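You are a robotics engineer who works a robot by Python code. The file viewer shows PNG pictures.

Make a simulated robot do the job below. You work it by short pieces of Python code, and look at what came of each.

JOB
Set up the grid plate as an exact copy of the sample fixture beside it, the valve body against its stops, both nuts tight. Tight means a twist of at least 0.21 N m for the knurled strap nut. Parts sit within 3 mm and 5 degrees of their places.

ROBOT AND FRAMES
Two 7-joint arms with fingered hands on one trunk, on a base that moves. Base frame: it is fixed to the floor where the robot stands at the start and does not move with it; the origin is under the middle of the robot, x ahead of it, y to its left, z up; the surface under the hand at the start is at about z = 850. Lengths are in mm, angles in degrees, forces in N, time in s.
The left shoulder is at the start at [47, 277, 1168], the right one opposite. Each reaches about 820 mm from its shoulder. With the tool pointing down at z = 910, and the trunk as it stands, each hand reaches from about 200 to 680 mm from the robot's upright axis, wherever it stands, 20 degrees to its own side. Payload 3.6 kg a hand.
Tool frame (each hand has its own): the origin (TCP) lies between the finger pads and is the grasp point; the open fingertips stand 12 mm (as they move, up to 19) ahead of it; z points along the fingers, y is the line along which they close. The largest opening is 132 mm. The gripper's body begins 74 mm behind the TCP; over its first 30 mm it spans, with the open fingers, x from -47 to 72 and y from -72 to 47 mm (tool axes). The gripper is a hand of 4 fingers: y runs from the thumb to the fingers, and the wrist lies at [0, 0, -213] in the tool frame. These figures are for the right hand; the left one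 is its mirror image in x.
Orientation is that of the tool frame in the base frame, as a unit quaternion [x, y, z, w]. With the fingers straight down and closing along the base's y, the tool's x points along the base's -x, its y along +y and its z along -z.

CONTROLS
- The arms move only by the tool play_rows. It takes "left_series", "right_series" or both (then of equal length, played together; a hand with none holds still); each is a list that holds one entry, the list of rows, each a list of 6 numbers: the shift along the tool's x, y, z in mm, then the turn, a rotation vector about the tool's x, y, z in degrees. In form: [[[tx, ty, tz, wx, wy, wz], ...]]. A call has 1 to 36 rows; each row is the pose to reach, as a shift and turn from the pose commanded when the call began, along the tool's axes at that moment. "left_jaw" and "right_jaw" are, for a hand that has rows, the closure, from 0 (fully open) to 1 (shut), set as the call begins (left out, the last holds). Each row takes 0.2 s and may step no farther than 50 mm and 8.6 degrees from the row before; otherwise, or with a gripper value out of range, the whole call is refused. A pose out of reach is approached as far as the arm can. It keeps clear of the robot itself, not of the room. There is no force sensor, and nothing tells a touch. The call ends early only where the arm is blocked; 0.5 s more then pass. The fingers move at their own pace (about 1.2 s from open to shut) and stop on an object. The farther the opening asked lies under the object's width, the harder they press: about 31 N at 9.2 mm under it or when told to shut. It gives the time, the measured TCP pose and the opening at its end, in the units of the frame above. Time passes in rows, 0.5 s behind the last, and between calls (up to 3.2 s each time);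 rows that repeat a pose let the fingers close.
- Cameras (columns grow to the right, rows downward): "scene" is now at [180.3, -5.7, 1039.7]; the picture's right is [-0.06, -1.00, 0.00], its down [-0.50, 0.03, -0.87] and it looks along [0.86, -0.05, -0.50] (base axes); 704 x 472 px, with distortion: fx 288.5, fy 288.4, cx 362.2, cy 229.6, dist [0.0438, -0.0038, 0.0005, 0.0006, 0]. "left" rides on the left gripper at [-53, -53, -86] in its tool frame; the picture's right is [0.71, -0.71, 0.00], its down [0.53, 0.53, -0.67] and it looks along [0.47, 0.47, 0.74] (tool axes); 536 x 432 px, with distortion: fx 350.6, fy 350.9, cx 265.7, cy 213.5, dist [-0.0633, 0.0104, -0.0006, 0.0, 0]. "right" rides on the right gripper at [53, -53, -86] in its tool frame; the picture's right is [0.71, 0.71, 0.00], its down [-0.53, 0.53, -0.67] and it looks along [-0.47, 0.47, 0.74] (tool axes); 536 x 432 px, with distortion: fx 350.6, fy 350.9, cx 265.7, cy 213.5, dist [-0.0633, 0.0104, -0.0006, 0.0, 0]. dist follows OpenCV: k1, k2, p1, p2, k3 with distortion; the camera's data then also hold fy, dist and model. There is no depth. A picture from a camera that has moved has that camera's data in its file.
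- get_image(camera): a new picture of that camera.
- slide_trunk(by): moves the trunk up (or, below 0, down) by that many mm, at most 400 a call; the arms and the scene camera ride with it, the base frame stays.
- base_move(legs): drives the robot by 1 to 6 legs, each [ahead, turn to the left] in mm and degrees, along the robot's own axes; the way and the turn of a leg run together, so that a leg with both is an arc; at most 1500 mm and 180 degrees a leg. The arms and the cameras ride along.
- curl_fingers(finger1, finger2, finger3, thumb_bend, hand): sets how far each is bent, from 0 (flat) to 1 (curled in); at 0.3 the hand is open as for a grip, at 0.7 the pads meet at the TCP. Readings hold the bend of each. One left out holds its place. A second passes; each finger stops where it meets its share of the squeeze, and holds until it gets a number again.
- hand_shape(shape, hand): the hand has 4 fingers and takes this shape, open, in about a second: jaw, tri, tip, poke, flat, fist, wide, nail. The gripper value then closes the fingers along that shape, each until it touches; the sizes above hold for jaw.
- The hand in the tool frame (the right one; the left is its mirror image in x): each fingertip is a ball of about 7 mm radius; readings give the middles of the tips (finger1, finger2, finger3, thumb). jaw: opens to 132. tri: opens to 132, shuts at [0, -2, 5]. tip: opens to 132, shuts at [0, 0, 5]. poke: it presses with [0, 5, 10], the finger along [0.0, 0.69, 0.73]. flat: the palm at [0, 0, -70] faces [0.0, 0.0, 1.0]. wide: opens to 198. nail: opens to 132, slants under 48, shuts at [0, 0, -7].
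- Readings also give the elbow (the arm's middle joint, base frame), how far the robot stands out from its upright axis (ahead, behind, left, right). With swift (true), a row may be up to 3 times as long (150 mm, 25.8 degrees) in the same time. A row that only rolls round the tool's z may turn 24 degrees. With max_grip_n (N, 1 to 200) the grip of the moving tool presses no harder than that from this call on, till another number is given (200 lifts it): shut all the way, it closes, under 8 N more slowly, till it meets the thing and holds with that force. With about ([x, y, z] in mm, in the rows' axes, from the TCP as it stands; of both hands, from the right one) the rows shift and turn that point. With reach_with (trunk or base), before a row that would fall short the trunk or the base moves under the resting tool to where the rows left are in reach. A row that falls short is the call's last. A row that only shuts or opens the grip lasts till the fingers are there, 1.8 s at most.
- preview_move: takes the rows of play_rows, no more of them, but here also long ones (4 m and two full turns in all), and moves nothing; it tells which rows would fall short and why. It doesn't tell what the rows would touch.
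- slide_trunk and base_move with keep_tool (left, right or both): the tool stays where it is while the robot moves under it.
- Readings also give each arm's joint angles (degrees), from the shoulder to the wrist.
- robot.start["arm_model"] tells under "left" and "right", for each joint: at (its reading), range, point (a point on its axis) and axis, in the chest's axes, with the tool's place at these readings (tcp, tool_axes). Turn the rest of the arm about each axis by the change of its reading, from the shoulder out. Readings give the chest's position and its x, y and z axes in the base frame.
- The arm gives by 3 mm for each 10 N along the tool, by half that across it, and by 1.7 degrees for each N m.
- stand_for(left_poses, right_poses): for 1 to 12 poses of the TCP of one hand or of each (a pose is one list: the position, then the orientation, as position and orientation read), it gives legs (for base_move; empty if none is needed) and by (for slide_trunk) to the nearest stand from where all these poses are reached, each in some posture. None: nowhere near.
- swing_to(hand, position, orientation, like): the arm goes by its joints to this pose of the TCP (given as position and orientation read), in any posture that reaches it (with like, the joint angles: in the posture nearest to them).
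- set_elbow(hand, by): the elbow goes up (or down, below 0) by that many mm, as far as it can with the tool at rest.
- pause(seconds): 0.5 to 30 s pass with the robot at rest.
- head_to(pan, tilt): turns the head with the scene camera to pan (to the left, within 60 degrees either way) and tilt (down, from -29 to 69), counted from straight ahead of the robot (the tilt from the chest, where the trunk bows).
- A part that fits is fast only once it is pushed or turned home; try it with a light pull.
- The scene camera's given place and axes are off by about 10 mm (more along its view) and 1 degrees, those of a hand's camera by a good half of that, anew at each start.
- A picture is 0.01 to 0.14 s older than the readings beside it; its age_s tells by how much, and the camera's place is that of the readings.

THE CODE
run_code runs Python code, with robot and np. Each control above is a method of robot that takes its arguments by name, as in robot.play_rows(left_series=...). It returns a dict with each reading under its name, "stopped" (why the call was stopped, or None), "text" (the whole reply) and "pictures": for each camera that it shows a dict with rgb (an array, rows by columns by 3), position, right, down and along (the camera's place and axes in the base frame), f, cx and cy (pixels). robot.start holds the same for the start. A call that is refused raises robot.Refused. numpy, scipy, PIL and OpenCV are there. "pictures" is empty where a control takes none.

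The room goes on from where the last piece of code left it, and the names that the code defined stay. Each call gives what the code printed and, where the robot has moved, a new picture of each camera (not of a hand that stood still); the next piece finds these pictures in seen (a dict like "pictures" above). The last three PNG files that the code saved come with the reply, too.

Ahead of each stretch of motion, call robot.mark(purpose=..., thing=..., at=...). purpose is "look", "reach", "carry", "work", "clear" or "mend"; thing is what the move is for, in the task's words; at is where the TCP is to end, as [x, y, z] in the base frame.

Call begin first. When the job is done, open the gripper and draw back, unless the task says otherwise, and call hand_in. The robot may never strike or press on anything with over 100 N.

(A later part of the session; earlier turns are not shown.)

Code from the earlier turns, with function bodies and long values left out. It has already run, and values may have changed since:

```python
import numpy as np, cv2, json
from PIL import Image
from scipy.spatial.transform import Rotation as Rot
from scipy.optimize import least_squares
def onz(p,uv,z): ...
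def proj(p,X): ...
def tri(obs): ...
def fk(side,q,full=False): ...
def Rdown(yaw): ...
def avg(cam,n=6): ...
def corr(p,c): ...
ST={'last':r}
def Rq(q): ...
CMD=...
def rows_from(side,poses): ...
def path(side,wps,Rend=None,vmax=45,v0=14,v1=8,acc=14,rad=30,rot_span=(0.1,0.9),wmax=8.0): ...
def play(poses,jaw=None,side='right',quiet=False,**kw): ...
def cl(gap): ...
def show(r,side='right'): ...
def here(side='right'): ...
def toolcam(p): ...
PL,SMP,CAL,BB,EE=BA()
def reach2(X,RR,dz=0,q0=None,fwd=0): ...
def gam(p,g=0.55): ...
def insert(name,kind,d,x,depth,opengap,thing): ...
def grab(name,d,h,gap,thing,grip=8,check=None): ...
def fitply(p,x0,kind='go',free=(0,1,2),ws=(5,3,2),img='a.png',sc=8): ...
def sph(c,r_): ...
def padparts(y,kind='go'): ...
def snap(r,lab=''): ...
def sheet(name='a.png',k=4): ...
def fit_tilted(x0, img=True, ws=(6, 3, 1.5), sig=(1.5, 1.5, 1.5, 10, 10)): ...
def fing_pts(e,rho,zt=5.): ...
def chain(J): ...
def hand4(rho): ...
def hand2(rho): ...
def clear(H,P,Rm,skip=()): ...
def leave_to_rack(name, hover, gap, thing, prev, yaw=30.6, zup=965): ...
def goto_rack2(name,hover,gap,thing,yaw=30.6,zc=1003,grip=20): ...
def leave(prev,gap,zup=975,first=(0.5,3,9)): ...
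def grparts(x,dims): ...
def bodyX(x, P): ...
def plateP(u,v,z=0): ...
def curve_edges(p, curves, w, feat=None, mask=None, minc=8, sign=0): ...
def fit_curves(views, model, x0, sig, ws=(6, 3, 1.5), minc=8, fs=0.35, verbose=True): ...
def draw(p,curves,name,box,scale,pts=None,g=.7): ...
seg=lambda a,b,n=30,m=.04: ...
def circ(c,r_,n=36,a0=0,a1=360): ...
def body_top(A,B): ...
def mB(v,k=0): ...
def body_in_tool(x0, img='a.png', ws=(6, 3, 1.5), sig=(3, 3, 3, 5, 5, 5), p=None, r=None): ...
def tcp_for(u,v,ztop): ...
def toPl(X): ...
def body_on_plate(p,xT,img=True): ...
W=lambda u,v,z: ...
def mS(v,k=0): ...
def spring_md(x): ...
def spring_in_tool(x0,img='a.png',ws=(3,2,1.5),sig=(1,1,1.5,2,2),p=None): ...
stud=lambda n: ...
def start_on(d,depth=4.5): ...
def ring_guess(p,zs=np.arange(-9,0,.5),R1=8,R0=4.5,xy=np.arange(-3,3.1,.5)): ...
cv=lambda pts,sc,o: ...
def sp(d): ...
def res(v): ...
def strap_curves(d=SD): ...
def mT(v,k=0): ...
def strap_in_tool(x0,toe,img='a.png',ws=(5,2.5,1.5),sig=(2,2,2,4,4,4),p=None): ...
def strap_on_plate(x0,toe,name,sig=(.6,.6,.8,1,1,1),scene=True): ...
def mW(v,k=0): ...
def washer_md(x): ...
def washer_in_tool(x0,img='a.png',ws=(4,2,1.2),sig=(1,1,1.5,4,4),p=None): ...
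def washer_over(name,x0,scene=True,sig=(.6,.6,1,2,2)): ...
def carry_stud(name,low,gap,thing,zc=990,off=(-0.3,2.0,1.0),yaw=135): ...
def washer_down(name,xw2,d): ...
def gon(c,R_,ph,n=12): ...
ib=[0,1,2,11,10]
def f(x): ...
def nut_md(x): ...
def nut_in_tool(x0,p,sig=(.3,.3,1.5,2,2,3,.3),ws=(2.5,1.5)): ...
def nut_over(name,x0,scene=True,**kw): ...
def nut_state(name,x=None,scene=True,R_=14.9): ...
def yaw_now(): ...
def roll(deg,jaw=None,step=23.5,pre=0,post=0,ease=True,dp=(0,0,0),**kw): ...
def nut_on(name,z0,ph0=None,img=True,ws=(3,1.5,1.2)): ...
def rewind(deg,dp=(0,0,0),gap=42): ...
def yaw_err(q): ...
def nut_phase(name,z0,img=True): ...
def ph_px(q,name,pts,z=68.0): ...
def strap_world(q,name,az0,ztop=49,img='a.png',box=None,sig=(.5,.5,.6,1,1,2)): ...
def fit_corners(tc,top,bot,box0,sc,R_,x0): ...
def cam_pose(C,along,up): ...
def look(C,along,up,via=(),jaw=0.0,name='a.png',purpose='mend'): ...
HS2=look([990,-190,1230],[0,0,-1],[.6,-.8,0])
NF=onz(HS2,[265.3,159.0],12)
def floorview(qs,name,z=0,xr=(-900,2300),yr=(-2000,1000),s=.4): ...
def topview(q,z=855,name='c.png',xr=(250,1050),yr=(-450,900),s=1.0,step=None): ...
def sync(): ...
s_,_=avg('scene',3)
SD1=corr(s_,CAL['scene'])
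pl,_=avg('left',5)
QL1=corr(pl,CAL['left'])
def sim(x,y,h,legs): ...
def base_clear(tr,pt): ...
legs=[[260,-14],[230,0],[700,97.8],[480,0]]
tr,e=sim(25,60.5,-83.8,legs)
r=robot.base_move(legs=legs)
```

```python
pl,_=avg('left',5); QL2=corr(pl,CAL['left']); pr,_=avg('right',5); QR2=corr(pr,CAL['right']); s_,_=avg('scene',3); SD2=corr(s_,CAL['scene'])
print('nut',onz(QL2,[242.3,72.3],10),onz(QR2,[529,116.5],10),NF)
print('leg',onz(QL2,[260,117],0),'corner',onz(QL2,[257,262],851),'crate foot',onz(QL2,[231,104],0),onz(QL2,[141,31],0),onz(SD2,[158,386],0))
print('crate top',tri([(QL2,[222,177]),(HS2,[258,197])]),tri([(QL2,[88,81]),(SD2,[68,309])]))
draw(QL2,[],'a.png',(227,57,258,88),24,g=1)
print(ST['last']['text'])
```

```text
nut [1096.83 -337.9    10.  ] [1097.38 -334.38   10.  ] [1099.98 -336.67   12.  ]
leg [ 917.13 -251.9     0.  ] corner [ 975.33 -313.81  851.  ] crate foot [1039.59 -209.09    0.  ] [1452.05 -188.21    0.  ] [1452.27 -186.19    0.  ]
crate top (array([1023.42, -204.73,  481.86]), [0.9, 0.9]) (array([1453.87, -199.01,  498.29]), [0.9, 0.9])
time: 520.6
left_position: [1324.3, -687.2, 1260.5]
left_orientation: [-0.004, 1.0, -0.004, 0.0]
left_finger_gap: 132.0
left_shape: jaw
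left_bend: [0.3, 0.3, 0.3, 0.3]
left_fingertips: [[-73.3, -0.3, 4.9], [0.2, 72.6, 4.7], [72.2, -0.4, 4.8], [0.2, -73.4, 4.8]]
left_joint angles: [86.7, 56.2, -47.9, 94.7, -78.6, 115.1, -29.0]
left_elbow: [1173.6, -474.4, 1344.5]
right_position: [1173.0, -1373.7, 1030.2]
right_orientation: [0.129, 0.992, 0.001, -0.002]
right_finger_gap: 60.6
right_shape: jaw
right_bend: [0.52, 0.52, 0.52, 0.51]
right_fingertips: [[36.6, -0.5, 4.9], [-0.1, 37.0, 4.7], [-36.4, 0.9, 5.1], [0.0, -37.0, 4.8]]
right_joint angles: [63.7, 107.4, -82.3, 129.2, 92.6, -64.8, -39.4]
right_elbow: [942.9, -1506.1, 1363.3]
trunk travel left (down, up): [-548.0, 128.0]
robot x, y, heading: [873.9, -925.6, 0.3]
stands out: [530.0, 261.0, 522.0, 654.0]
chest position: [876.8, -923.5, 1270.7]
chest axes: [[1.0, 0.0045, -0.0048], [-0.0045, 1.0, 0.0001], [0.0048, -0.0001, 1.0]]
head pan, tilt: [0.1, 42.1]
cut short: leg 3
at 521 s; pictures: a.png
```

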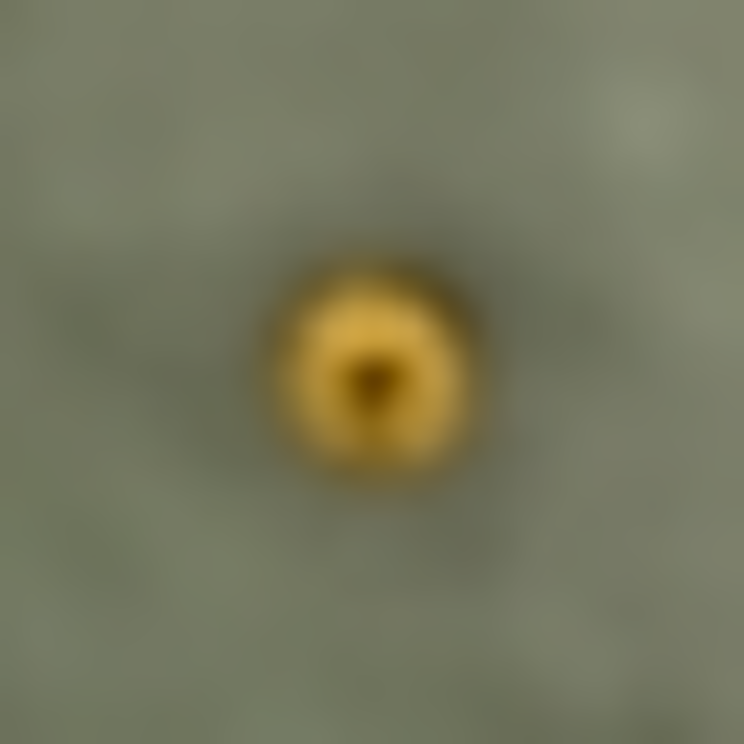

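```python
robot.mark(purpose="mend",thing="knurled strap nut",at=[1286.,-405.,1030.])
r=robot.base_move(legs=[[255,0],[0,129.7]]); ST['last']=r; sync(); print(r['stopped'],r['robot x, y, heading'],r['text'][-60:])
def rel(X,r=None):
    x,y,h=(r or ST['last'])['robot x, y, heading']; h=np.radians(h); d=np.array(X[:2])-[x,y]; return np.array([d@[np.cos(h),np.sin(h)],d@[-np.sin(h),np.cos(h)]])
NF=np.array([1097.,-337,15]); print(rel(NF))
```

```text
None [1190.1, -876.2, 127.5] 0.0016], [-0.0003, 0.0031, 1.0]]
head pan, tilt: [0.0, 42.1]
[ 484.45 -254.38]
at 529 s; pictures: scene, right, left
```

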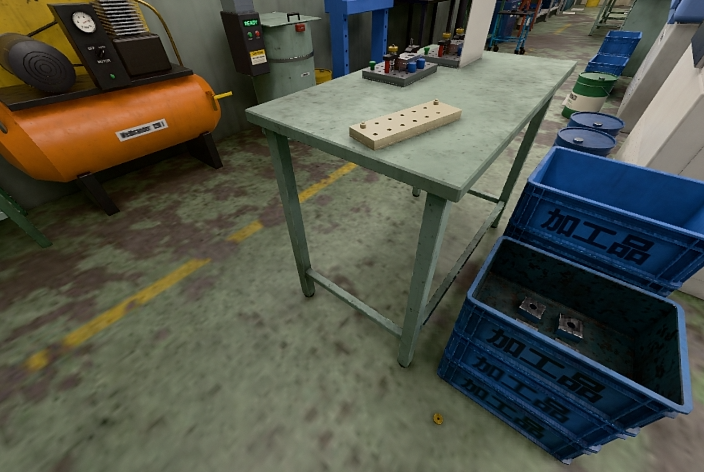

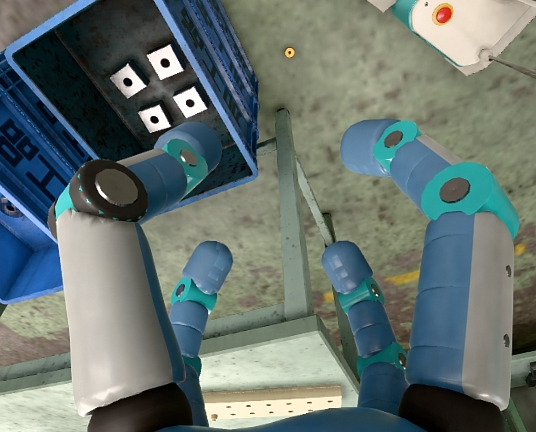

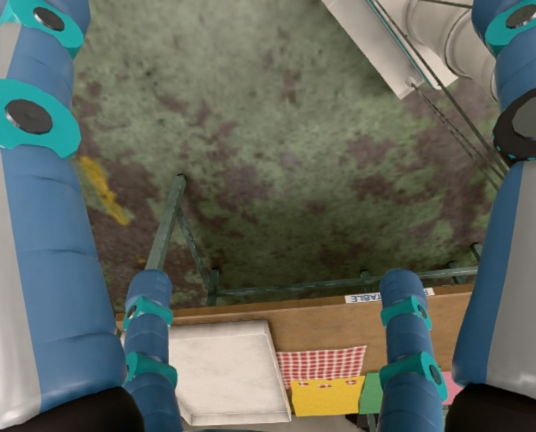

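```python
def W(f,l,z,r=None):
    x,y,h=(r or ST['last'])['robot x, y, heading']; h=np.radians(h); return np.array([x+f*np.cos(h)-l*np.sin(h),y+f*np.sin(h)+l*np.cos(h),z])
hd=ST['last']['robot x, y, heading'][2]
tgt=W(190,-370,700); Rf=Rdown(hd-15)
print(reach2(tgt,Rf))
ps=path('right',[W(270,-430,850),tgt],Rf,rad=60,v0=10,v1=8,acc=14,vmax=46)
pv=robot.preview_move(right_series=[rows_from('right',ps)]); print(pv['text'][:400]); print(len(ps))
if 'every row' in pv['text']:
    robot.mark(purpose="mend",thing="knurled strap nut",at=(tgt-[0,0,480]).tolist()); r=play(ps); show(r); print('elbow',rel(r['right_elbow']),r['right_elbow'])
    if not r['stopped']:
        r=robot.slide_trunk(by=-300); ST['last']=r; sync(); print(r['text']); print('elbow',rel(r['right_elbow']),'chest',rel(r['chest position']),'left',rel(r['left_position']))
```

```text
(array([ 29.22,  64.42, -97.39, 106.98,  31.21, -43.49,   3.94]), np.float64(0.056412750672887625))
every row is in reach
right fingertips at the last pose, as now bent (base frame): [[1379.0, -533.0, 694.0], [1330.0, -514.0, 694.0], [1350.0, -465.0, 694.0], [1399.0, -485.0, 694.0]]
11
t531.9 n11 stop=None pos[1364.9 -497.5  699.7] err[-3.08  2.72 -0.3 ] rot[-0.32 -0.06  0.09] gap60.6
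[[36.6, -0.5, 4.9], [-0.1, 37.0, 4.7], [-36.4, 0.9, 5.1], [0.0, -37.0, 4.8]] [0.52, 0.52, 0.52, 0.51] [26.8, 64.9, -93.6, 107.2, 32.6, -44.5, 0.6]
elbow [ 136.04 -543.03] [1540.6, -438.2, 1135.2]
time: 536.1
left_position: [728.4, -664.2, 960.0]
left_orientation: [0.897, -0.441, 0.002, -0.004]
left_finger_gap: 132.0
left_shape: jaw
left_bend: [0.3, 0.3, 0.3, 0.3]
left_fingertips: [[-73.3, -0.3, 4.9], [0.2, 72.6, 4.7], [72.2, -0.4, 4.8], [0.2, -73.4, 4.8]]
left_joint angles: [93.1, 61.4, -45.8, 102.0, -74.7, 115.1, -23.8]
left_elbow: [630.0, -904.6, 1043.4]
right_position: [1364.0, -498.3, 400.3]
right_orientation: [0.832, -0.555, 0.002, 0.002]
right_finger_gap: 60.6
right_shape: jaw
right_bend: [0.52, 0.52, 0.52, 0.51]
right_fingertips: [[36.6, -0.5, 4.9], [-0.1, 37.0, 4.7], [-36.4, 0.9, 5.1], [0.0, -37.0, 4.8]]
right_joint angles: [16.4, 66.2, -74.7, 110.5, 29.1, -49.8, -6.4]
right_elbow: [1561.8, -455.0, 821.7]
trunk travel left (down, up): [-248.0, 428.0]
robot x, y, heading: [1192.2, -876.3, 127.5]
stands out: [530.0, 260.0, 534.0, 620.0]
chest position: [1171.2, -852.4, 970.6]
chest axes: [[-0.6052, 0.7837, -0.14], [-0.7915, -0.6112, 0.0], [-0.0856, 0.1108, 0.9902]]
head pan, tilt: [0.1, 42.1]
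elbow [ 109.24 -549.69] chest [31.75  2.11] left [450.61 238.84]
at 536 s; pictures: scene, right, left
```

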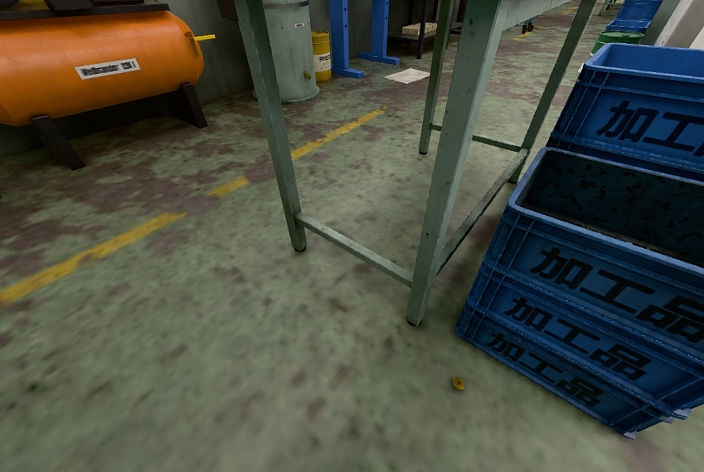

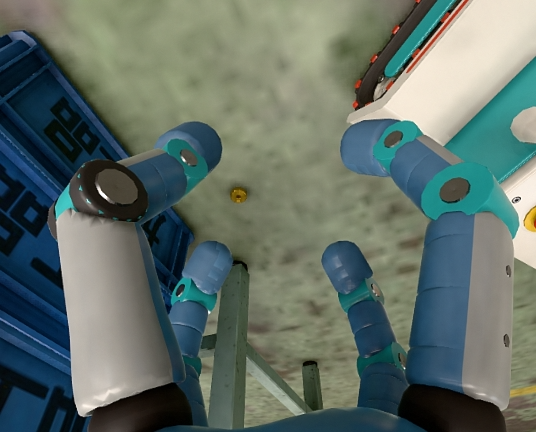

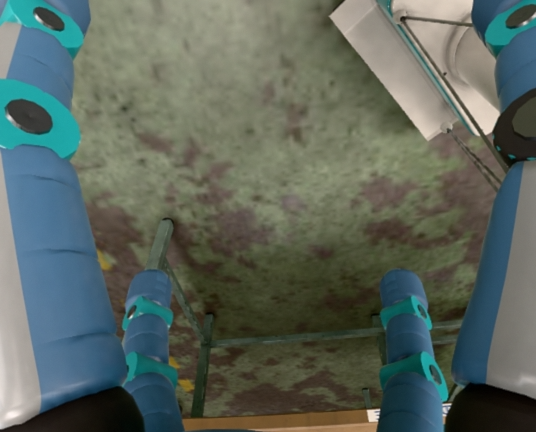

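```python
pr,_=avg('right',8); QR3=corr(pr,CAL['right']); s_,_=avg('scene',8); SD3=corr(s_,CAL['scene'])
draw(QR3,[],'a.png',(220,177,258,215),20,g=.7); draw(SD3,[],'b.png',(443,368,473,398),24,g=.7)
print(onz(QR3,[239,196],8),onz(SD3,[458,383.5],8),tri([(QR3,[239,196]),(SD3,[458,383.5])]))
for u in [(347,120),(366,122),(380,118),(362,75),(420,0)]: print([rel(onz(QR3,u,z)).round(0) for z in (0,60,110)])
```

```text
[1096.96 -334.08    8.  ] [1099.32 -338.55    8.  ] (array([1099.09, -337.04,    9.75]), [2.1, 2.1])
[array([ 277., -179.]), array([ 259., -208.]), array([ 243., -232.])]
[array([ 265., -151.]), array([ 248., -183.]), array([ 234., -210.])]
[array([ 249., -137.]), array([ 233., -171.]), array([ 221., -199.])]
[array([ 212., -204.]), array([ 201., -230.]), array([ 192., -252.])]
[array([ 100., -204.]), array([ 103., -230.]), array([ 106., -251.])]
at 536 s; pictures: a.png, b.png
```

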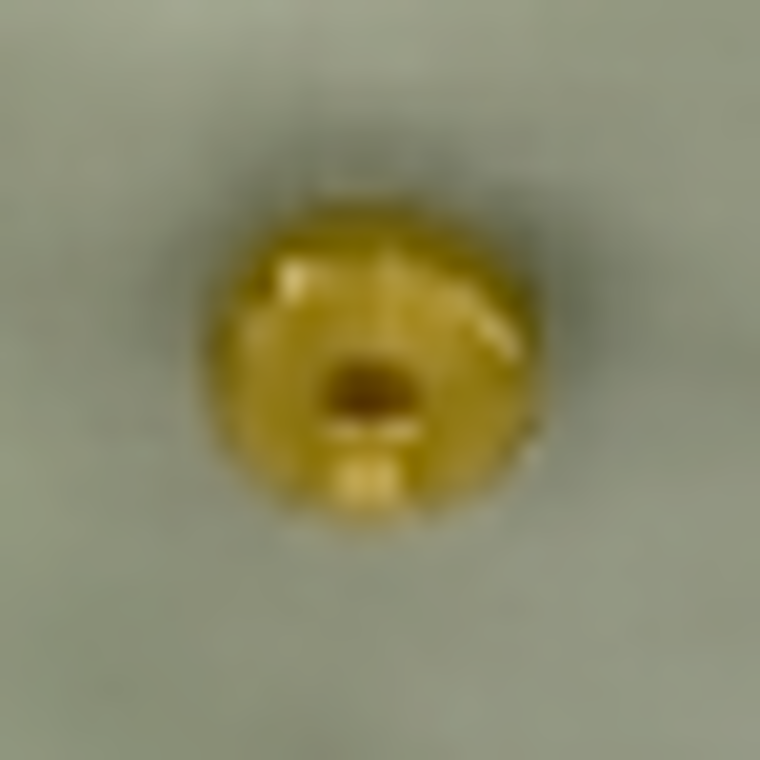

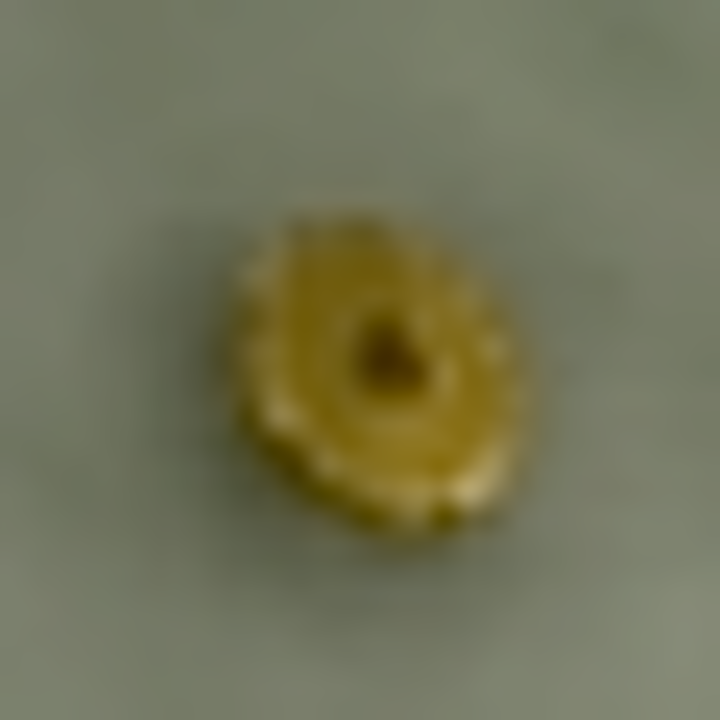

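```python
r=robot.slide_trunk(by=-200); ST['last']=r; sync(); print(r['text']); print('elbow',rel(r['right_elbow']),'chest',rel(r['chest position']),'left',rel(r['left_position']),rel(r['left_elbow']))
C=np.array(r['chest axes']).T; c=np.array(r['chest position'])
def armpts(qj):
    p_,Rm_,pts,axs=fk('right',np.array(qj,float),True); return c+pts@C.T, c+C@p_
pts,tp=armpts(r['right_joint angles']); print([(rel(a).round(0),a[2].round(0)) for a in pts],tp)
hd=r['robot x, y, heading'][2]
for F,L in [(170,-350),(200,-340),(230,-340),(260,-330),(280,-320),(300,-310)]:
    X=W(F,L,14); a,e=reach2(X,Rdown(hd-15)); pts,_=armpts(a)
    ps=path('right',[X],Rdown(hd-15)); pv=robot.preview_move(right_series=[rows_from('right',ps)])
    print(F,L,a.round(0),round(e,1),'elbow',rel(pts[3]).round(0),pts[3][2].round(0),pv['text'][:130].replace('\n',' '))
```

```text
time: 539.2
left_position: [729.2, -663.7, 761.1]
left_orientation: [0.898, -0.44, 0.002, -0.004]
left_finger_gap: 132.0
left_shape: jaw
left_bend: [0.3, 0.3, 0.3, 0.3]
left_fingertips: [[-73.3, -0.3, 4.9], [0.2, 72.6, 4.7], [72.2, -0.4, 4.8], [0.2, -73.4, 4.8]]
left_joint angles: [107.1, 70.0, -41.9, 113.9, -67.1, 115.2, -13.9]
left_elbow: [590.9, -883.4, 841.8]
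right_position: [1364.8, -499.1, 199.6]
right_orientation: [0.832, -0.554, 0.001, 0.001]
right_finger_gap: 60.6
right_shape: jaw
right_bend: [0.52, 0.52, 0.52, 0.51]
right_fingertips: [[36.6, -0.5, 4.9], [-0.1, 37.0, 4.7], [-36.4, 0.9, 5.1], [0.0, -37.0, 4.8]]
right_joint angles: [10.1, 66.9, -57.5, 115.7, 20.8, -52.0, -8.3]
right_elbow: [1570.7, -455.7, 614.2]
trunk travel left (down, up): [-48.0, 628.0]
robot x, y, heading: [1192.2, -876.3, 127.5]
stands out: [530.0, 260.0, 549.0, 630.0]
chest position: [1138.9, -810.1, 770.5]
chest axes: [[-0.5614, 0.7267, -0.3958], [-0.7913, -0.6114, 0.0], [-0.242, 0.3132, 0.9183]]
head pan, tilt: [0.1, 42.1]
elbow [ 103.27 -556.33] chest [84.97  1.99] left [450.52 237.9 ] [360.42 481.37]
[(array([ 104., -213.]), np.float64(764.0)), (array([ 107., -280.]), np.float64(763.0)), (array([ 103., -366.]), np.float64(726.0)), (array([ 103., -556.]), np.float64(614.0)), (array([ 134., -509.]), np.float64(536.0)), (array([ 195., -367.]), np.float64(415.0)), (array([ 195., -367.]), np.float64(360.0))] [1365.   -498.62  202.22]
170 -350 [ 17.  37. -65.  62.  17. -28. -16.] 0.0 elbow [ 106. -441.] 494.0 every row is in reach right fingertips at the last pose, as now bent (base frame): [[1380.0, -562.0, 8.0], [1332.0, -542.0, 8.0], 
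200 -340 [ 21.  36. -65.  61.  22. -30. -18.] 0.1 elbow [ 125. -434.] 490.0 every row is in reach right fingertips at the last pose, as now bent (base frame): [[1354.0, -545.0, 9.0], [1306.0, -525.0, 9.0], 
230 -340 [ 25.  35. -66.  59.  28. -30. -22.] 0.1 elbow [ 145. -429.] 489.0 every row is in reach right fingertips at the last pose, as now bent (base frame): [[1336.0, -521.0, 9.0], [1287.0, -501.0, 9.0], 
260 -330 [ 28.  34. -66.  56.  32. -31. -26.] 0.3 elbow [ 164. -417.] 486.0 every row is in reach right fingertips at the last pose, as now bent (base frame): [[1310.0, -503.0, 9.0], [1261.0, -483.0, 9.0], 
280 -320 [ 31.  32. -66.  53.  35. -32. -28.] 0.0 elbow [ 177. -407.] 483.0 every row is in reach right fingertips at the last pose, as now bent (base frame): [[1289.0, -493.0, 9.0], [1241.0, -473.0, 9.0], 
300 -310 [ 33.  30. -66.  50.  37. -33. -30.] 0.0 elbow [ 190. -394.] 481.0 every row is in reach right fingertips at the last pose, as now bent (base frame): [[1269.0, -483.0, 9.0], [1221.0, -463.0, 9.0],
at 539 s; pictures: scene, right, left
```

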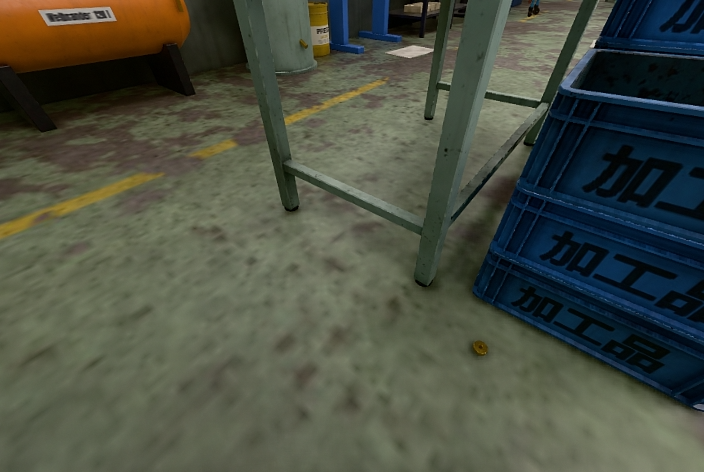

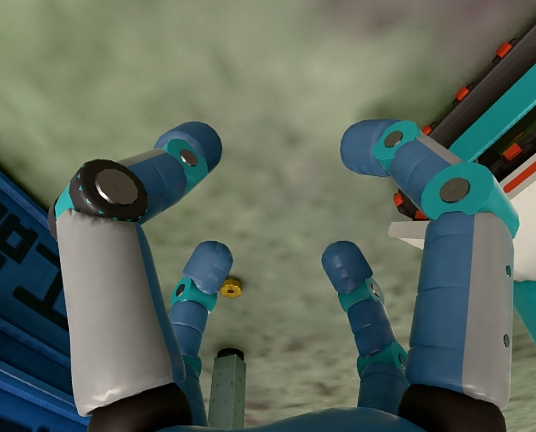

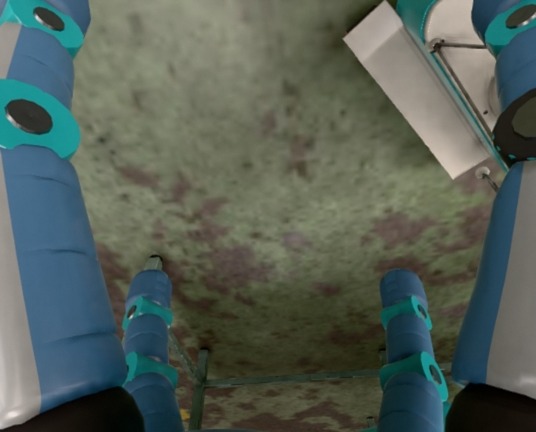

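```python
NF=np.array([1098.,-336,15.5]); print(rel(NF))
for F in (310,330,350,370):
    X=W(F,-255,14); a,e=reach2(X,Rdown(hd+10)); pts,_=armpts(a)
    ps=path('right',[X+[0,0,60],X],Rdown(hd+10)); pv=robot.preview_move(right_series=[rows_from('right',ps)])
    print(F,a.round(0),round(e,1),'elbow',rel(pts[3]).round(0),pts[3][2].round(0),pv['text'][:200].replace('\n',' '))
```

```text
[ 485.99 -254.18]
310 [ 38.  25. -73.  49.  36. -35. -46.] 0.0 elbow [ 211. -363.] 477.0 every row is in reach right fingertips at the last pose, as now bent (base frame): [[1233.0, -500.0, 9.0], [1180.0, -502.0, 8.0], [1178.0, -450.0, 9.0], [1231.0, -447.0, 9.0]]
330 [ 40.  23. -73.  45.  40. -34. -50.] 0.2 elbow [ 223. -353.] 478.0 every row is in reach right fingertips at the last pose, as now bent (base frame): [[1221.0, -484.0, 9.0], [1168.0, -486.0, 8.0], [1166.0, -434.0, 9.0], [1218.0, -432.0, 9.0]]
350 [ 43.  21. -73.  39.  46. -33. -56.] 0.0 elbow [ 235. -339.] 479.0 every row is in reach right fingertips at the last pose, as now bent (base frame): [[1209.0, -468.0, 9.0], [1156.0, -470.0, 9.0], [1154.0, -418.0, 9.0], [1206.0, -416.0, 9.0]]
370 [ 45.  18. -72.  32.  51. -32. -63.] 0.2 elbow [ 246. -320.] 480.0 every row is in reach right fingertips at the last pose, as now bent (base frame): [[1196.0, -452.0, 9.0], [1144.0, -454.0, 9.0], [1142.0, -402.0, 9.0], [1194.0, -400.0, 9.0]]
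at 539 s; pictures: scene
```

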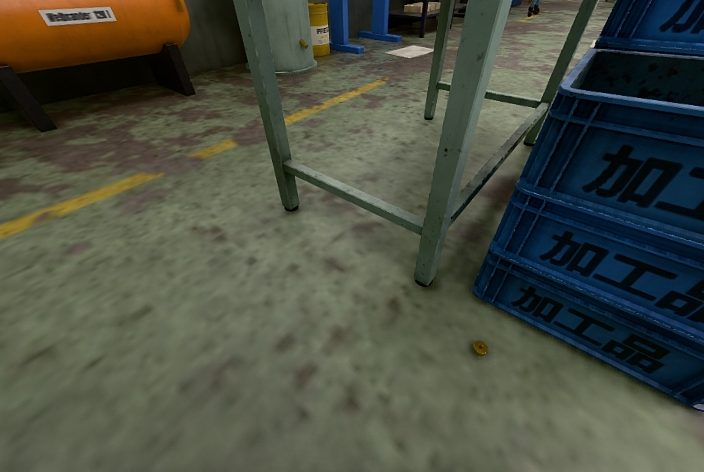

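```python
robot.mark(purpose="mend",thing="knurled strap nut",at=(NF+[0,0,40]).tolist())
r=robot.base_move(legs=[[146,0]]); ST['last']=r; sync(); print(r['stopped'],r['robot x, y, heading'],rel(NF),r['right_elbow'])
hd=r['robot x, y, heading'][2]
s_,_=avg('scene',4); SD4=corr(s_,CAL['scene']); pr,_=avg('right',4); QR4=corr(pr,CAL['right'])
def findgold(q,X,w=25):
    u=proj(q,X).astype(int); a=q['rgb'][u[1]-w:u[1]+w,u[0]-w:u[0]+w].astype(float); g=(a[...,0]+a[...,1])/2-a[...,2]; m=(g/(a.sum(2)/3+10)>.55)
    if m.sum()<10: return None
    yy,xx=np.nonzero(m); return np.array([(xx.min()+xx.max())/2,(yy.min()+yy.max())/2])+u-w
for q_ in (SD4,QR4):
    u=findgold(q_,NF); print(u, None if u is None else onz(q_,u,11))
if not r['stopped'] and rel(NF)[0]>315:
    tgt=NF+[0,0,42]; Rf=Rdown(hd+10); p=here()
    ps=path('right',[np.r_[tgt[:2]+(p-tgt)[:2]*.25,130],tgt],Rf,rad=50,rot_span=(.05,.8),v0=10,v1=6,acc=10,vmax=40)
    pv=robot.preview_move(right_series=[rows_from('right',ps)]); print(pv['text'][:200]); print([rel(a[0]).round(0) for a in ps])
    if 'every row' in pv['text']:
        r=play(ps,cl(50)); show(r)
        p,_=avg('right',5); tc=toolcam(p); draw(tc,[],'a.png',(225,95,335,205),8,g=.8)
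```

```text
None [1099.7, -759.3, 127.7] [ 335.96 -257.51] [1484.8, -336.1, 611.8]
[504. 430.] [1100.49 -338.02   11.  ]
[291.  219.5] [1102.4 -335.7   11. ]
every row is in reach
right fingertips at the last pose, as now bent (base frame): [[1126.0, -360.0, 52.0], [1074.0, -363.0, 52.0], [1071.0, -310.0, 52.0], [1124.0, -308.0, 52.0]]
[array([ 201., -362.]), array([ 217., -349.]), array([ 240., -332.]), array([ 267., -311.]), array([ 292., -292.]), array([ 312., -276.]), array([ 324., -267.]), array([ 332., -261.]), array([ 336., -258.])]
t542.9 n9 stop=None pos[1099.8 -334.8   57. ] err[ 1.8  1.2 -0.5] rot[-0.11  0.04 -0.15] gap49.5
[[31.2, 0.4, 5.2], [-0.9, 32.0, 4.7], [-31.6, 0.4, 5.4], [-0.8, -30.6, 5.1]] [0.55, 0.55, 0.55, 0.55] [39.1, 32.1, -70.0, 64.2, 35.1, -44.8, -43.7]
at 543 s; pictures: scene, right, left, a.png
```

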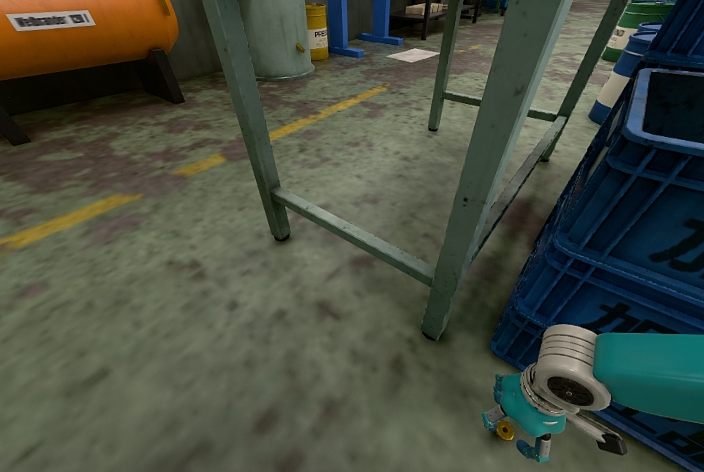

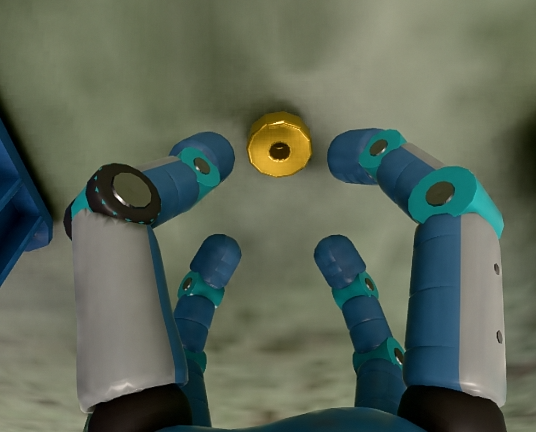

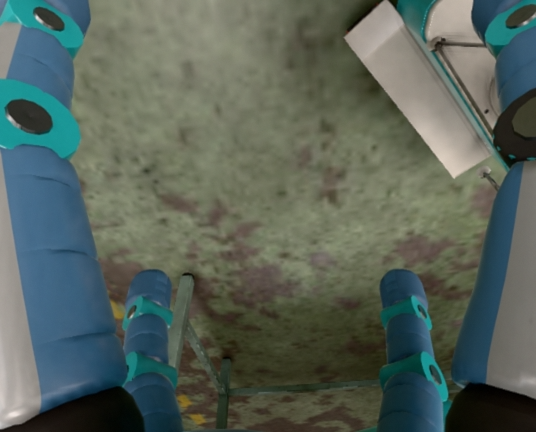

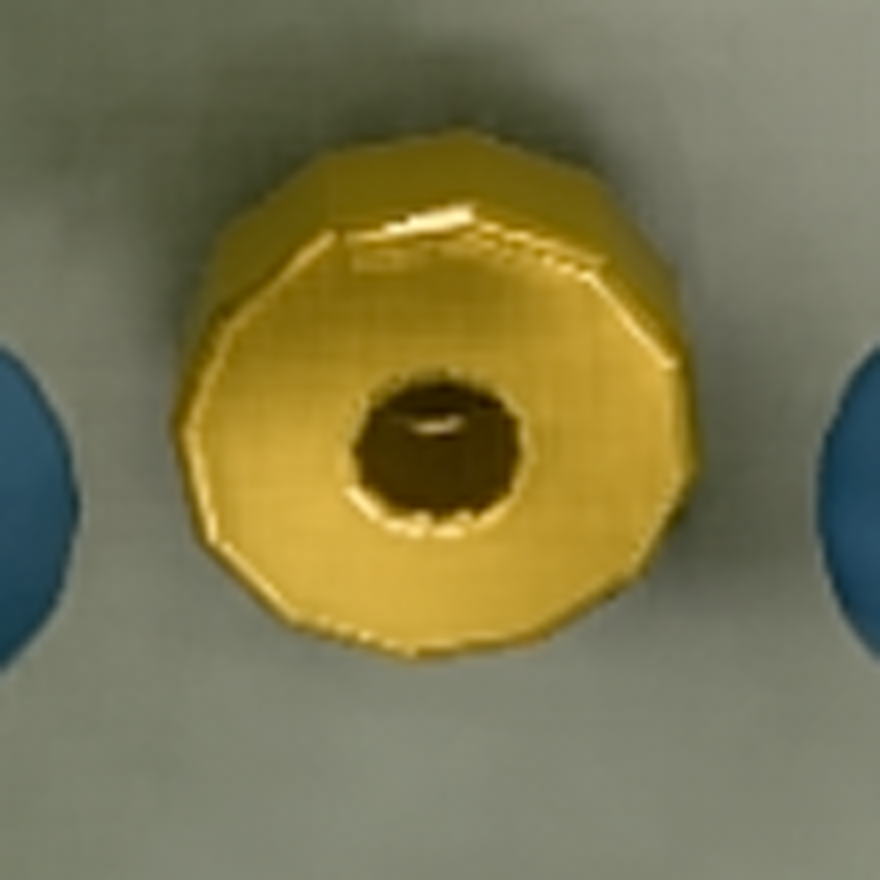

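```python
top=[(472,206),(603,257),(688,355),(700,472),(645,577),(540,645),(412,660),(288,625),(200,542),(172,425),(220,310),(335,230)]
bot=[(466,130),(590,172),(668,265),(330,155),(222,232)]
for R_ in (14.5,14.9,14.7): x=fit_corners(tc,top,bot,[225,95],8,R_,[0,0,40,-40,9])
XA=x.copy(); TCA=tc; topA=top; botA=bot; PA=np.array(ST['last']['right_position']); RA=Rq(ST['last']['right_orientation'])
Rm=CMD['right'][1]; p=here(); dyaw=-(x[3]+45)
tgt=p+Rm@np.array([x[0],x[1],x[2]-2.5]); Rf=Rot.from_euler('z',dyaw,degrees=True).as_matrix()@Rm; print(tgt,dyaw)
if 13<tgt[2]<22:
    ps=path('right',[tgt+[0,0,14],tgt],Rf,rad=8,rot_span=(0,.7),v0=8,v1=4,acc=6)
    robot.mark(purpose="mend",thing="knurled strap nut",at=tgt.tolist()); r=play(ps,cl(44)); show(r)
    p,_=avg('right',5); tc2=toolcam(p); draw(tc2,[], 'a.png',(225,150,335,260),8,g=.9)
```

```text
14.5 [  3.4   -1.65  39.8  -40.03   9.94] 0.24738877074274762
14.9 [  1.92   0.09  43.45 -40.03  10.2 ] 0.2473887800556507
14.7 [  2.66  -0.78  41.62 -40.03  10.07] 0.24738880073582817
[1100.49 -337.21   18.38] -4.970086816863102
t544.0 n4 stop=None pos[1100.6 -336.3   18.2] err[ 0.11  0.91 -0.18] rot[ 0.2   0.16 -0.01] gap43.8
[[29.2, 0.8, 5.7], [0.0, 28.5, 5.1], [-29.3, -0.1, 4.8], [-0.4, -27.2, 5.1]] [0.57, 0.57, 0.57, 0.57] [39.3, 24.2, -69.1, 47.6, 37.7, -36.8, -46.2]
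at 544 s; pictures: scene, right, a.png
```

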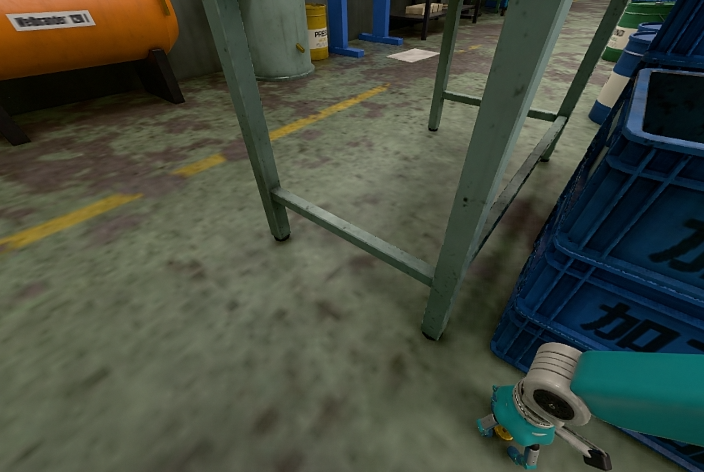

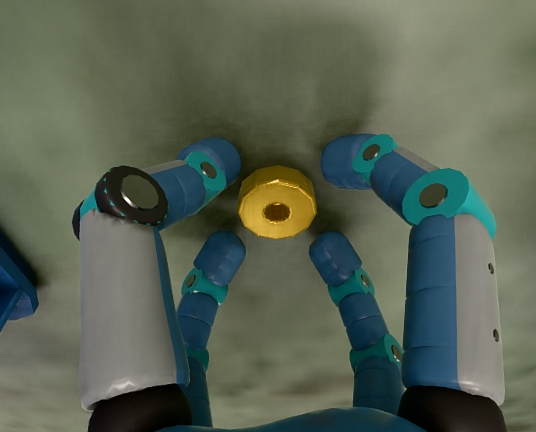

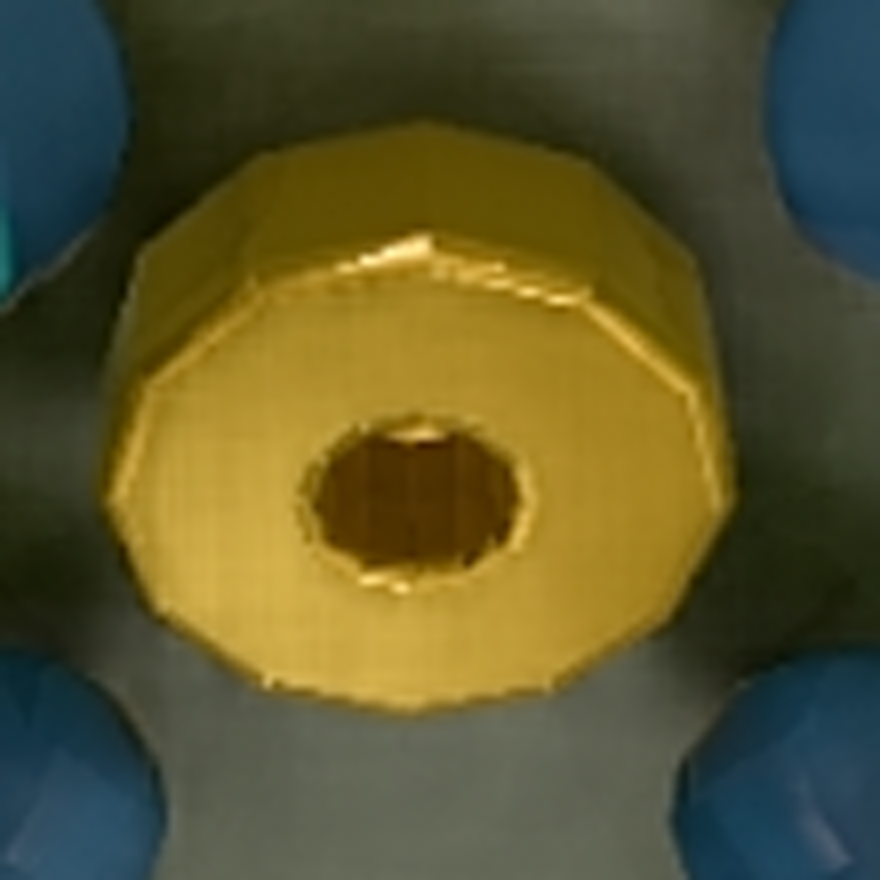

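```python
top=[(430,234),(594,274),(703,372),(738,497),(676,612),(556,693),(412,716),(264,694),(154,612),(102,494),(140,372),(254,276)]
bot=[(426,122),(586,158),(692,256),(258,157),(146,250)]
for R_ in (14.5,14.7,14.9): x=fit_corners(tc2,top,bot,[225,150],8,R_,[0,0,1,-45,9])
P1=np.array(ST['last']['right_position']); R1=Rq(ST['last']['right_orientation'])
cv=lambda a,o:(np.array(a)+.5)/8-.5+o
def f(x):
    A=gon([x[0],x[1],x[2]+.8],x[3],x[4]); B=gon([x[0],x[1],x[2]+x[5]],x[3],x[4])[ib]
    to0=lambda X:(P1+X@R1.T-PA-x[6:9])@RA
    return np.r_[(proj(tc2,A)-cv(top,[225,150])).ravel(),(proj(tc2,B)-cv(bot,[225,150])).ravel(),(proj(TCA,to0(A))-cv(topA,[225,95])).ravel(),(proj(TCA,to0(B))-cv(botA,[225,95])).ravel(),x[6:9]/.5]
s=least_squares(f,[0,0,1,14.5,-45,9,0,0,0]); print(s.x,np.abs(s.fun).mean())
```

```text
14.5 [  0.29  -1.24   2.48 -45.06   9.51] 0.2812476943685378
14.7 [ -0.49  -0.37   3.79 -45.06   9.63] 0.28124769595706395
14.9 [ -1.28   0.51   5.11 -45.06   9.75] 0.28124768359254787
[  1.39  -2.46   0.59  14.32 -44.93   9.49  -0.45   0.27  -0.09] 0.3511582085654645
at 544 s; pictures: none, as the robot has not moved
```

```python
Rm=CMD['right'][1]; p=here()+Rm@np.array([0,-0.5,2.3])
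r=play([(p,Rm)]*4,cl(15),max_grip_n=28); show(r)
pp,_=avg('right',4); G1=toolcam(pp); draw(G1,nut_md([0,0,-.7,0,0,-45,14.9]), 'a.png',(225,150,335,260),8,g=.9)
if 24<r['right_finger_gap']<31:
    r=play([(p+[0,0,z],Rm) for z in (2,6,13,23,33,40)]); show(r)
    pp,_=avg('right',4); G2=toolcam(pp); draw(G2,nut_md([0,0,-.7,0,0,-45,14.9]), 'b.png',(225,150,335,260),8,g=.9)
```

```text
t545.1 n4 stop=None pos[1103.4 -335.    17. ] err[2.54 1.87 0.92] rot[ 0.2   0.16 -0.01] gap27.8
[[18.2, 0.0, 3.4], [0.0, 17.6, 4.2], [-17.3, 0.4, 3.8], [0.0, -16.3, 3.9]] [0.64, 0.64, 0.64, 0.62] [39.4, 23.5, -69.2, 45.8, 38.4, -36.0, -47.2]
t546.7 n6 stop=None pos[1102.  -335.2   55.4] err[ 1.14  1.67 -0.68] rot[ 0.15  0.06 -0.01] gap27.8
[[18.2, 0.0, 3.4], [0.0, 17.6, 4.2], [-17.3, 0.4, 3.8], [0.0, -16.3, 3.9]] [0.64, 0.64, 0.64, 0.62] [37.8, 31.8, -68.0, 64.3, 33.6, -45.1, -39.9]
at 547 s; pictures: scene, right, a.png, b.png
```

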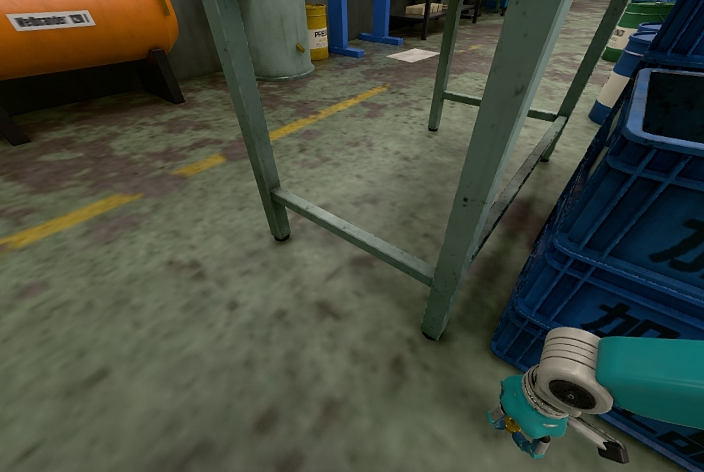

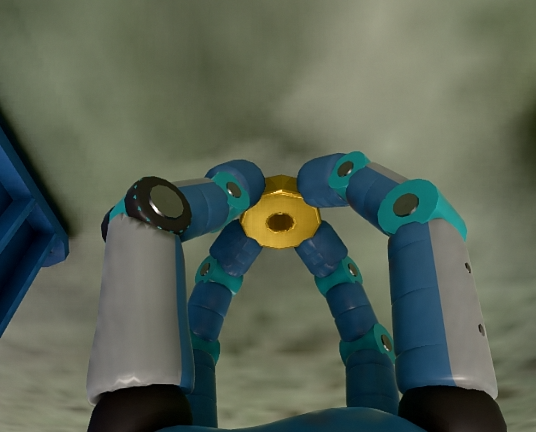

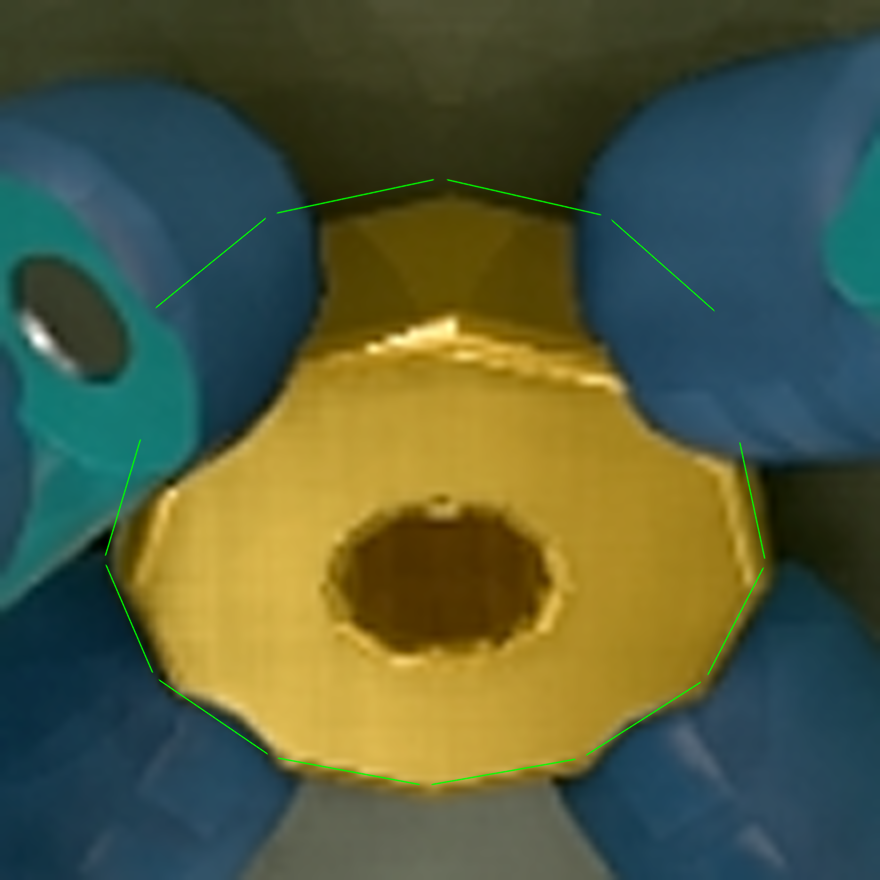

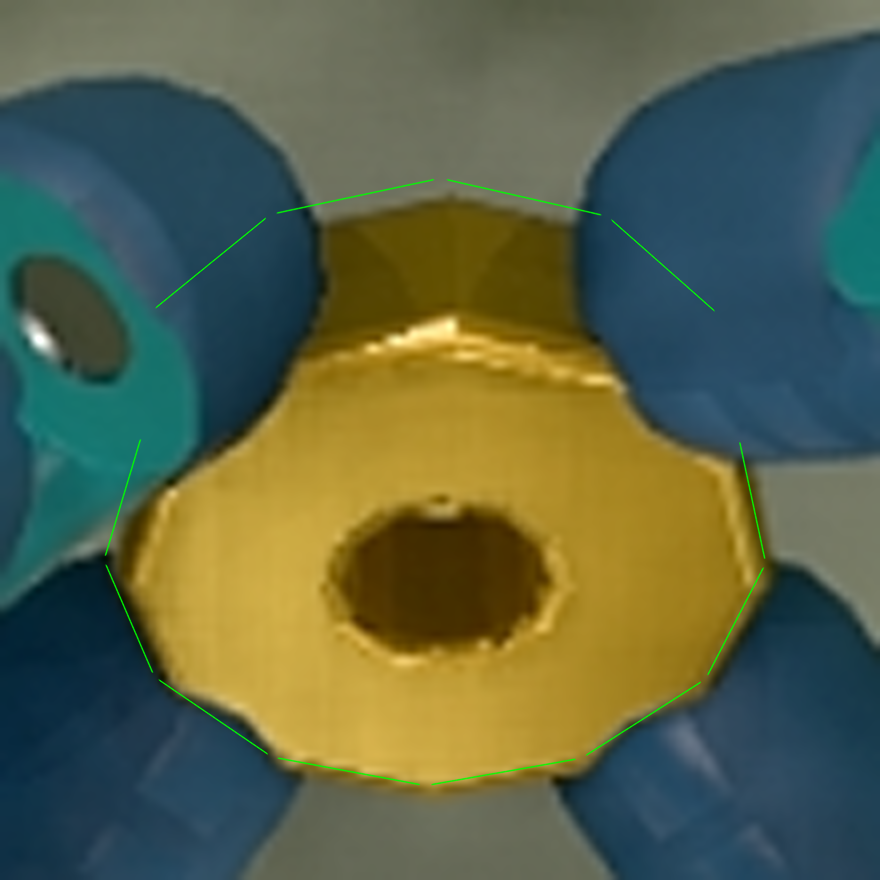

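```python
def held(tag=''):
    pp,_=avg('right',2); a=pp['rgb'][195:245,255:305].astype(float); g=((a[...,0]+a[...,1])/2-a[...,2])/(a.sum(2)/3+10)
    m=g>.35; r=ST['last']; full=pp['rgb'][160:262,225:335].astype(float); gg=((full[...,0]+full[...,1])/2-full[...,2])/(full.sum(2)/3+10)>.35; yy,xx=np.nonzero(gg)
    print(tag,'gold %.2f'%m.mean(),'bbox',(xx.min()+225,xx.max()+225,yy.min()+160,yy.max()+160) if len(xx) else None,'gap',r['right_finger_gap'])
    return m.mean()>.5 and r['right_finger_gap']>24
held('start')
tgt=W(320,-265,210); ps=path('right',[tgt],None,v0=6,v1=6,acc=6,vmax=30)
robot.mark(purpose="mend",thing="knurled strap nut",at=(tgt+[0,0,620]).tolist()); r=play(ps); print(r['right_elbow'])
if held('lifted'):
    r=robot.slide_trunk(by=400); ST['last']=r; sync(); print(r['stopped'],r['right_position'],r['chest position'],r['right_elbow'],r['trunk travel left (down, up)'])
    if held('trunk1') and not r['stopped']:
        r=robot.slide_trunk(by=float(min(226,r['trunk travel left (down, up)'][1]))); ST['last']=r; sync(); print(r['stopped'],r['right_position'],r['chest position'],r['right_elbow'],r['right_joint angles']); held('trunk2')
```

```text
start gold 0.97 bbox (np.int64(239), np.int64(321), np.int64(174), np.int64(249)) gap 27.8
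t548.9 n9 stop=None pos[1114.5 -343.6  209.9] err[ 0.81  0.55 -0.1 ] rot[ 0.09  0.21 -0.12] gap27.8
[1368.4, -287.3, 556.0]
lifted gold 0.97 bbox (np.int64(240), np.int64(321), np.int64(174), np.int64(249)) gap 27.8
None [1114.8, -343.5, 608.3] [1099.7, -753.9, 1168.5] [1372.2, -336.2, 959.7] [-448.0, 228.0]
trunk1 gold 0.97 bbox (np.int64(239), np.int64(321), np.int64(174), np.int64(249)) gap 27.8
None [1114.5, -341.3, 835.2] [1102.3, -756.3, 1396.0] [1373.5, -344.0, 1179.1] [24.5, 42.7, -66.2, 92.8, 42.5, -66.8, -38.8]
trunk2 gold 0.97 bbox (np.int64(239), np.int64(321), np.int64(174), np.int64(249)) gap 27.8
at 558 s; pictures: scene, right, left
```

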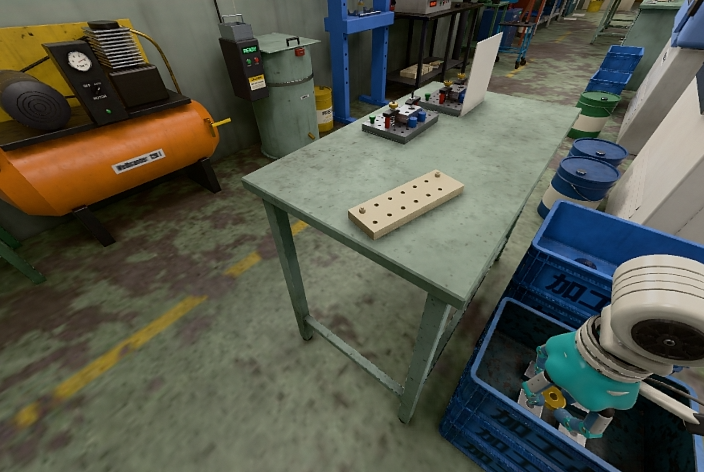

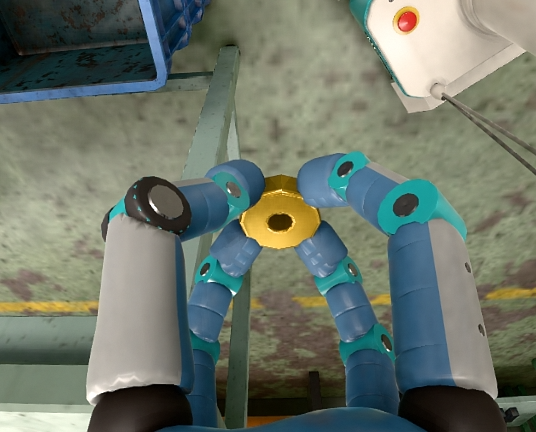

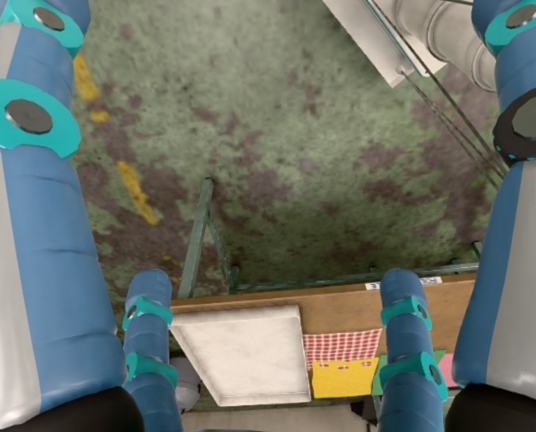

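```python
p=here(); tgt=W(410,-230,1035); ps=path('right',[[p[0]-6,p[1],965],tgt],None,rad=60,v0=6,v1=6,acc=6,vmax=32)
pv=robot.preview_move(right_series=[rows_from('right',ps)]); print(pv['text'][:100])
robot.mark(purpose="mend",thing="knurled strap nut",at=[250.,120.,1035.]); r=play(ps); show(r)
x0,y0,h0=r['robot x, y, heading']; legs=[[110,180-h0],[590,0],[670,-90]]
tr,e=sim(x0,y0,h0,legs); print(e,[base_clear(tr,pt) for pt in [(357,-262),(335,-283),(940,-270),(1020,-205),(260,-1460)]])
if held('up'):
    r=robot.base_move(legs=legs); ST['last']=r; sync(); print(r['stopped'],r['robot x, y, heading'],r['text'][-40:]); held('driven')
```

```text
every row is in reach
right fingertips at the last pose, as now bent (base frame): [[1043.0, -309.0,
t561.1 n11 stop=None pos[1030.4 -295.7 1035.3] err[-0.56 -1.35  0.3 ] rot[-0.    0.   -0.11] gap27.8
[[18.2, 0.0, 3.4], [0.0, 17.6, 4.2], [-17.3, 0.4, 3.8], [0.0, -16.3, 3.9]] [0.64, 0.64, 0.64, 0.62] [43.9, 46.4, -55.4, 106.1, 61.9, -91.0, -34.6]
(-12, -286, 90.0) [np.float64(150.0), np.float64(127.0), np.float64(141.0), np.float64(202.0), np.float64(492.0)]
up gold 0.96 bbox (np.int64(239), np.int64(321), np.int64(174), np.int64(250)) gap 27.8
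None [-55.6, -274.8, 90.0]  pan, tilt: [0.1, 42.1]
cut short: leg 3
driven gold 0.24 bbox (np.int64(225), np.int64(333), np.int64(160), np.int64(261)) gap 27.8
at 571 s; pictures: scene, right, left
```

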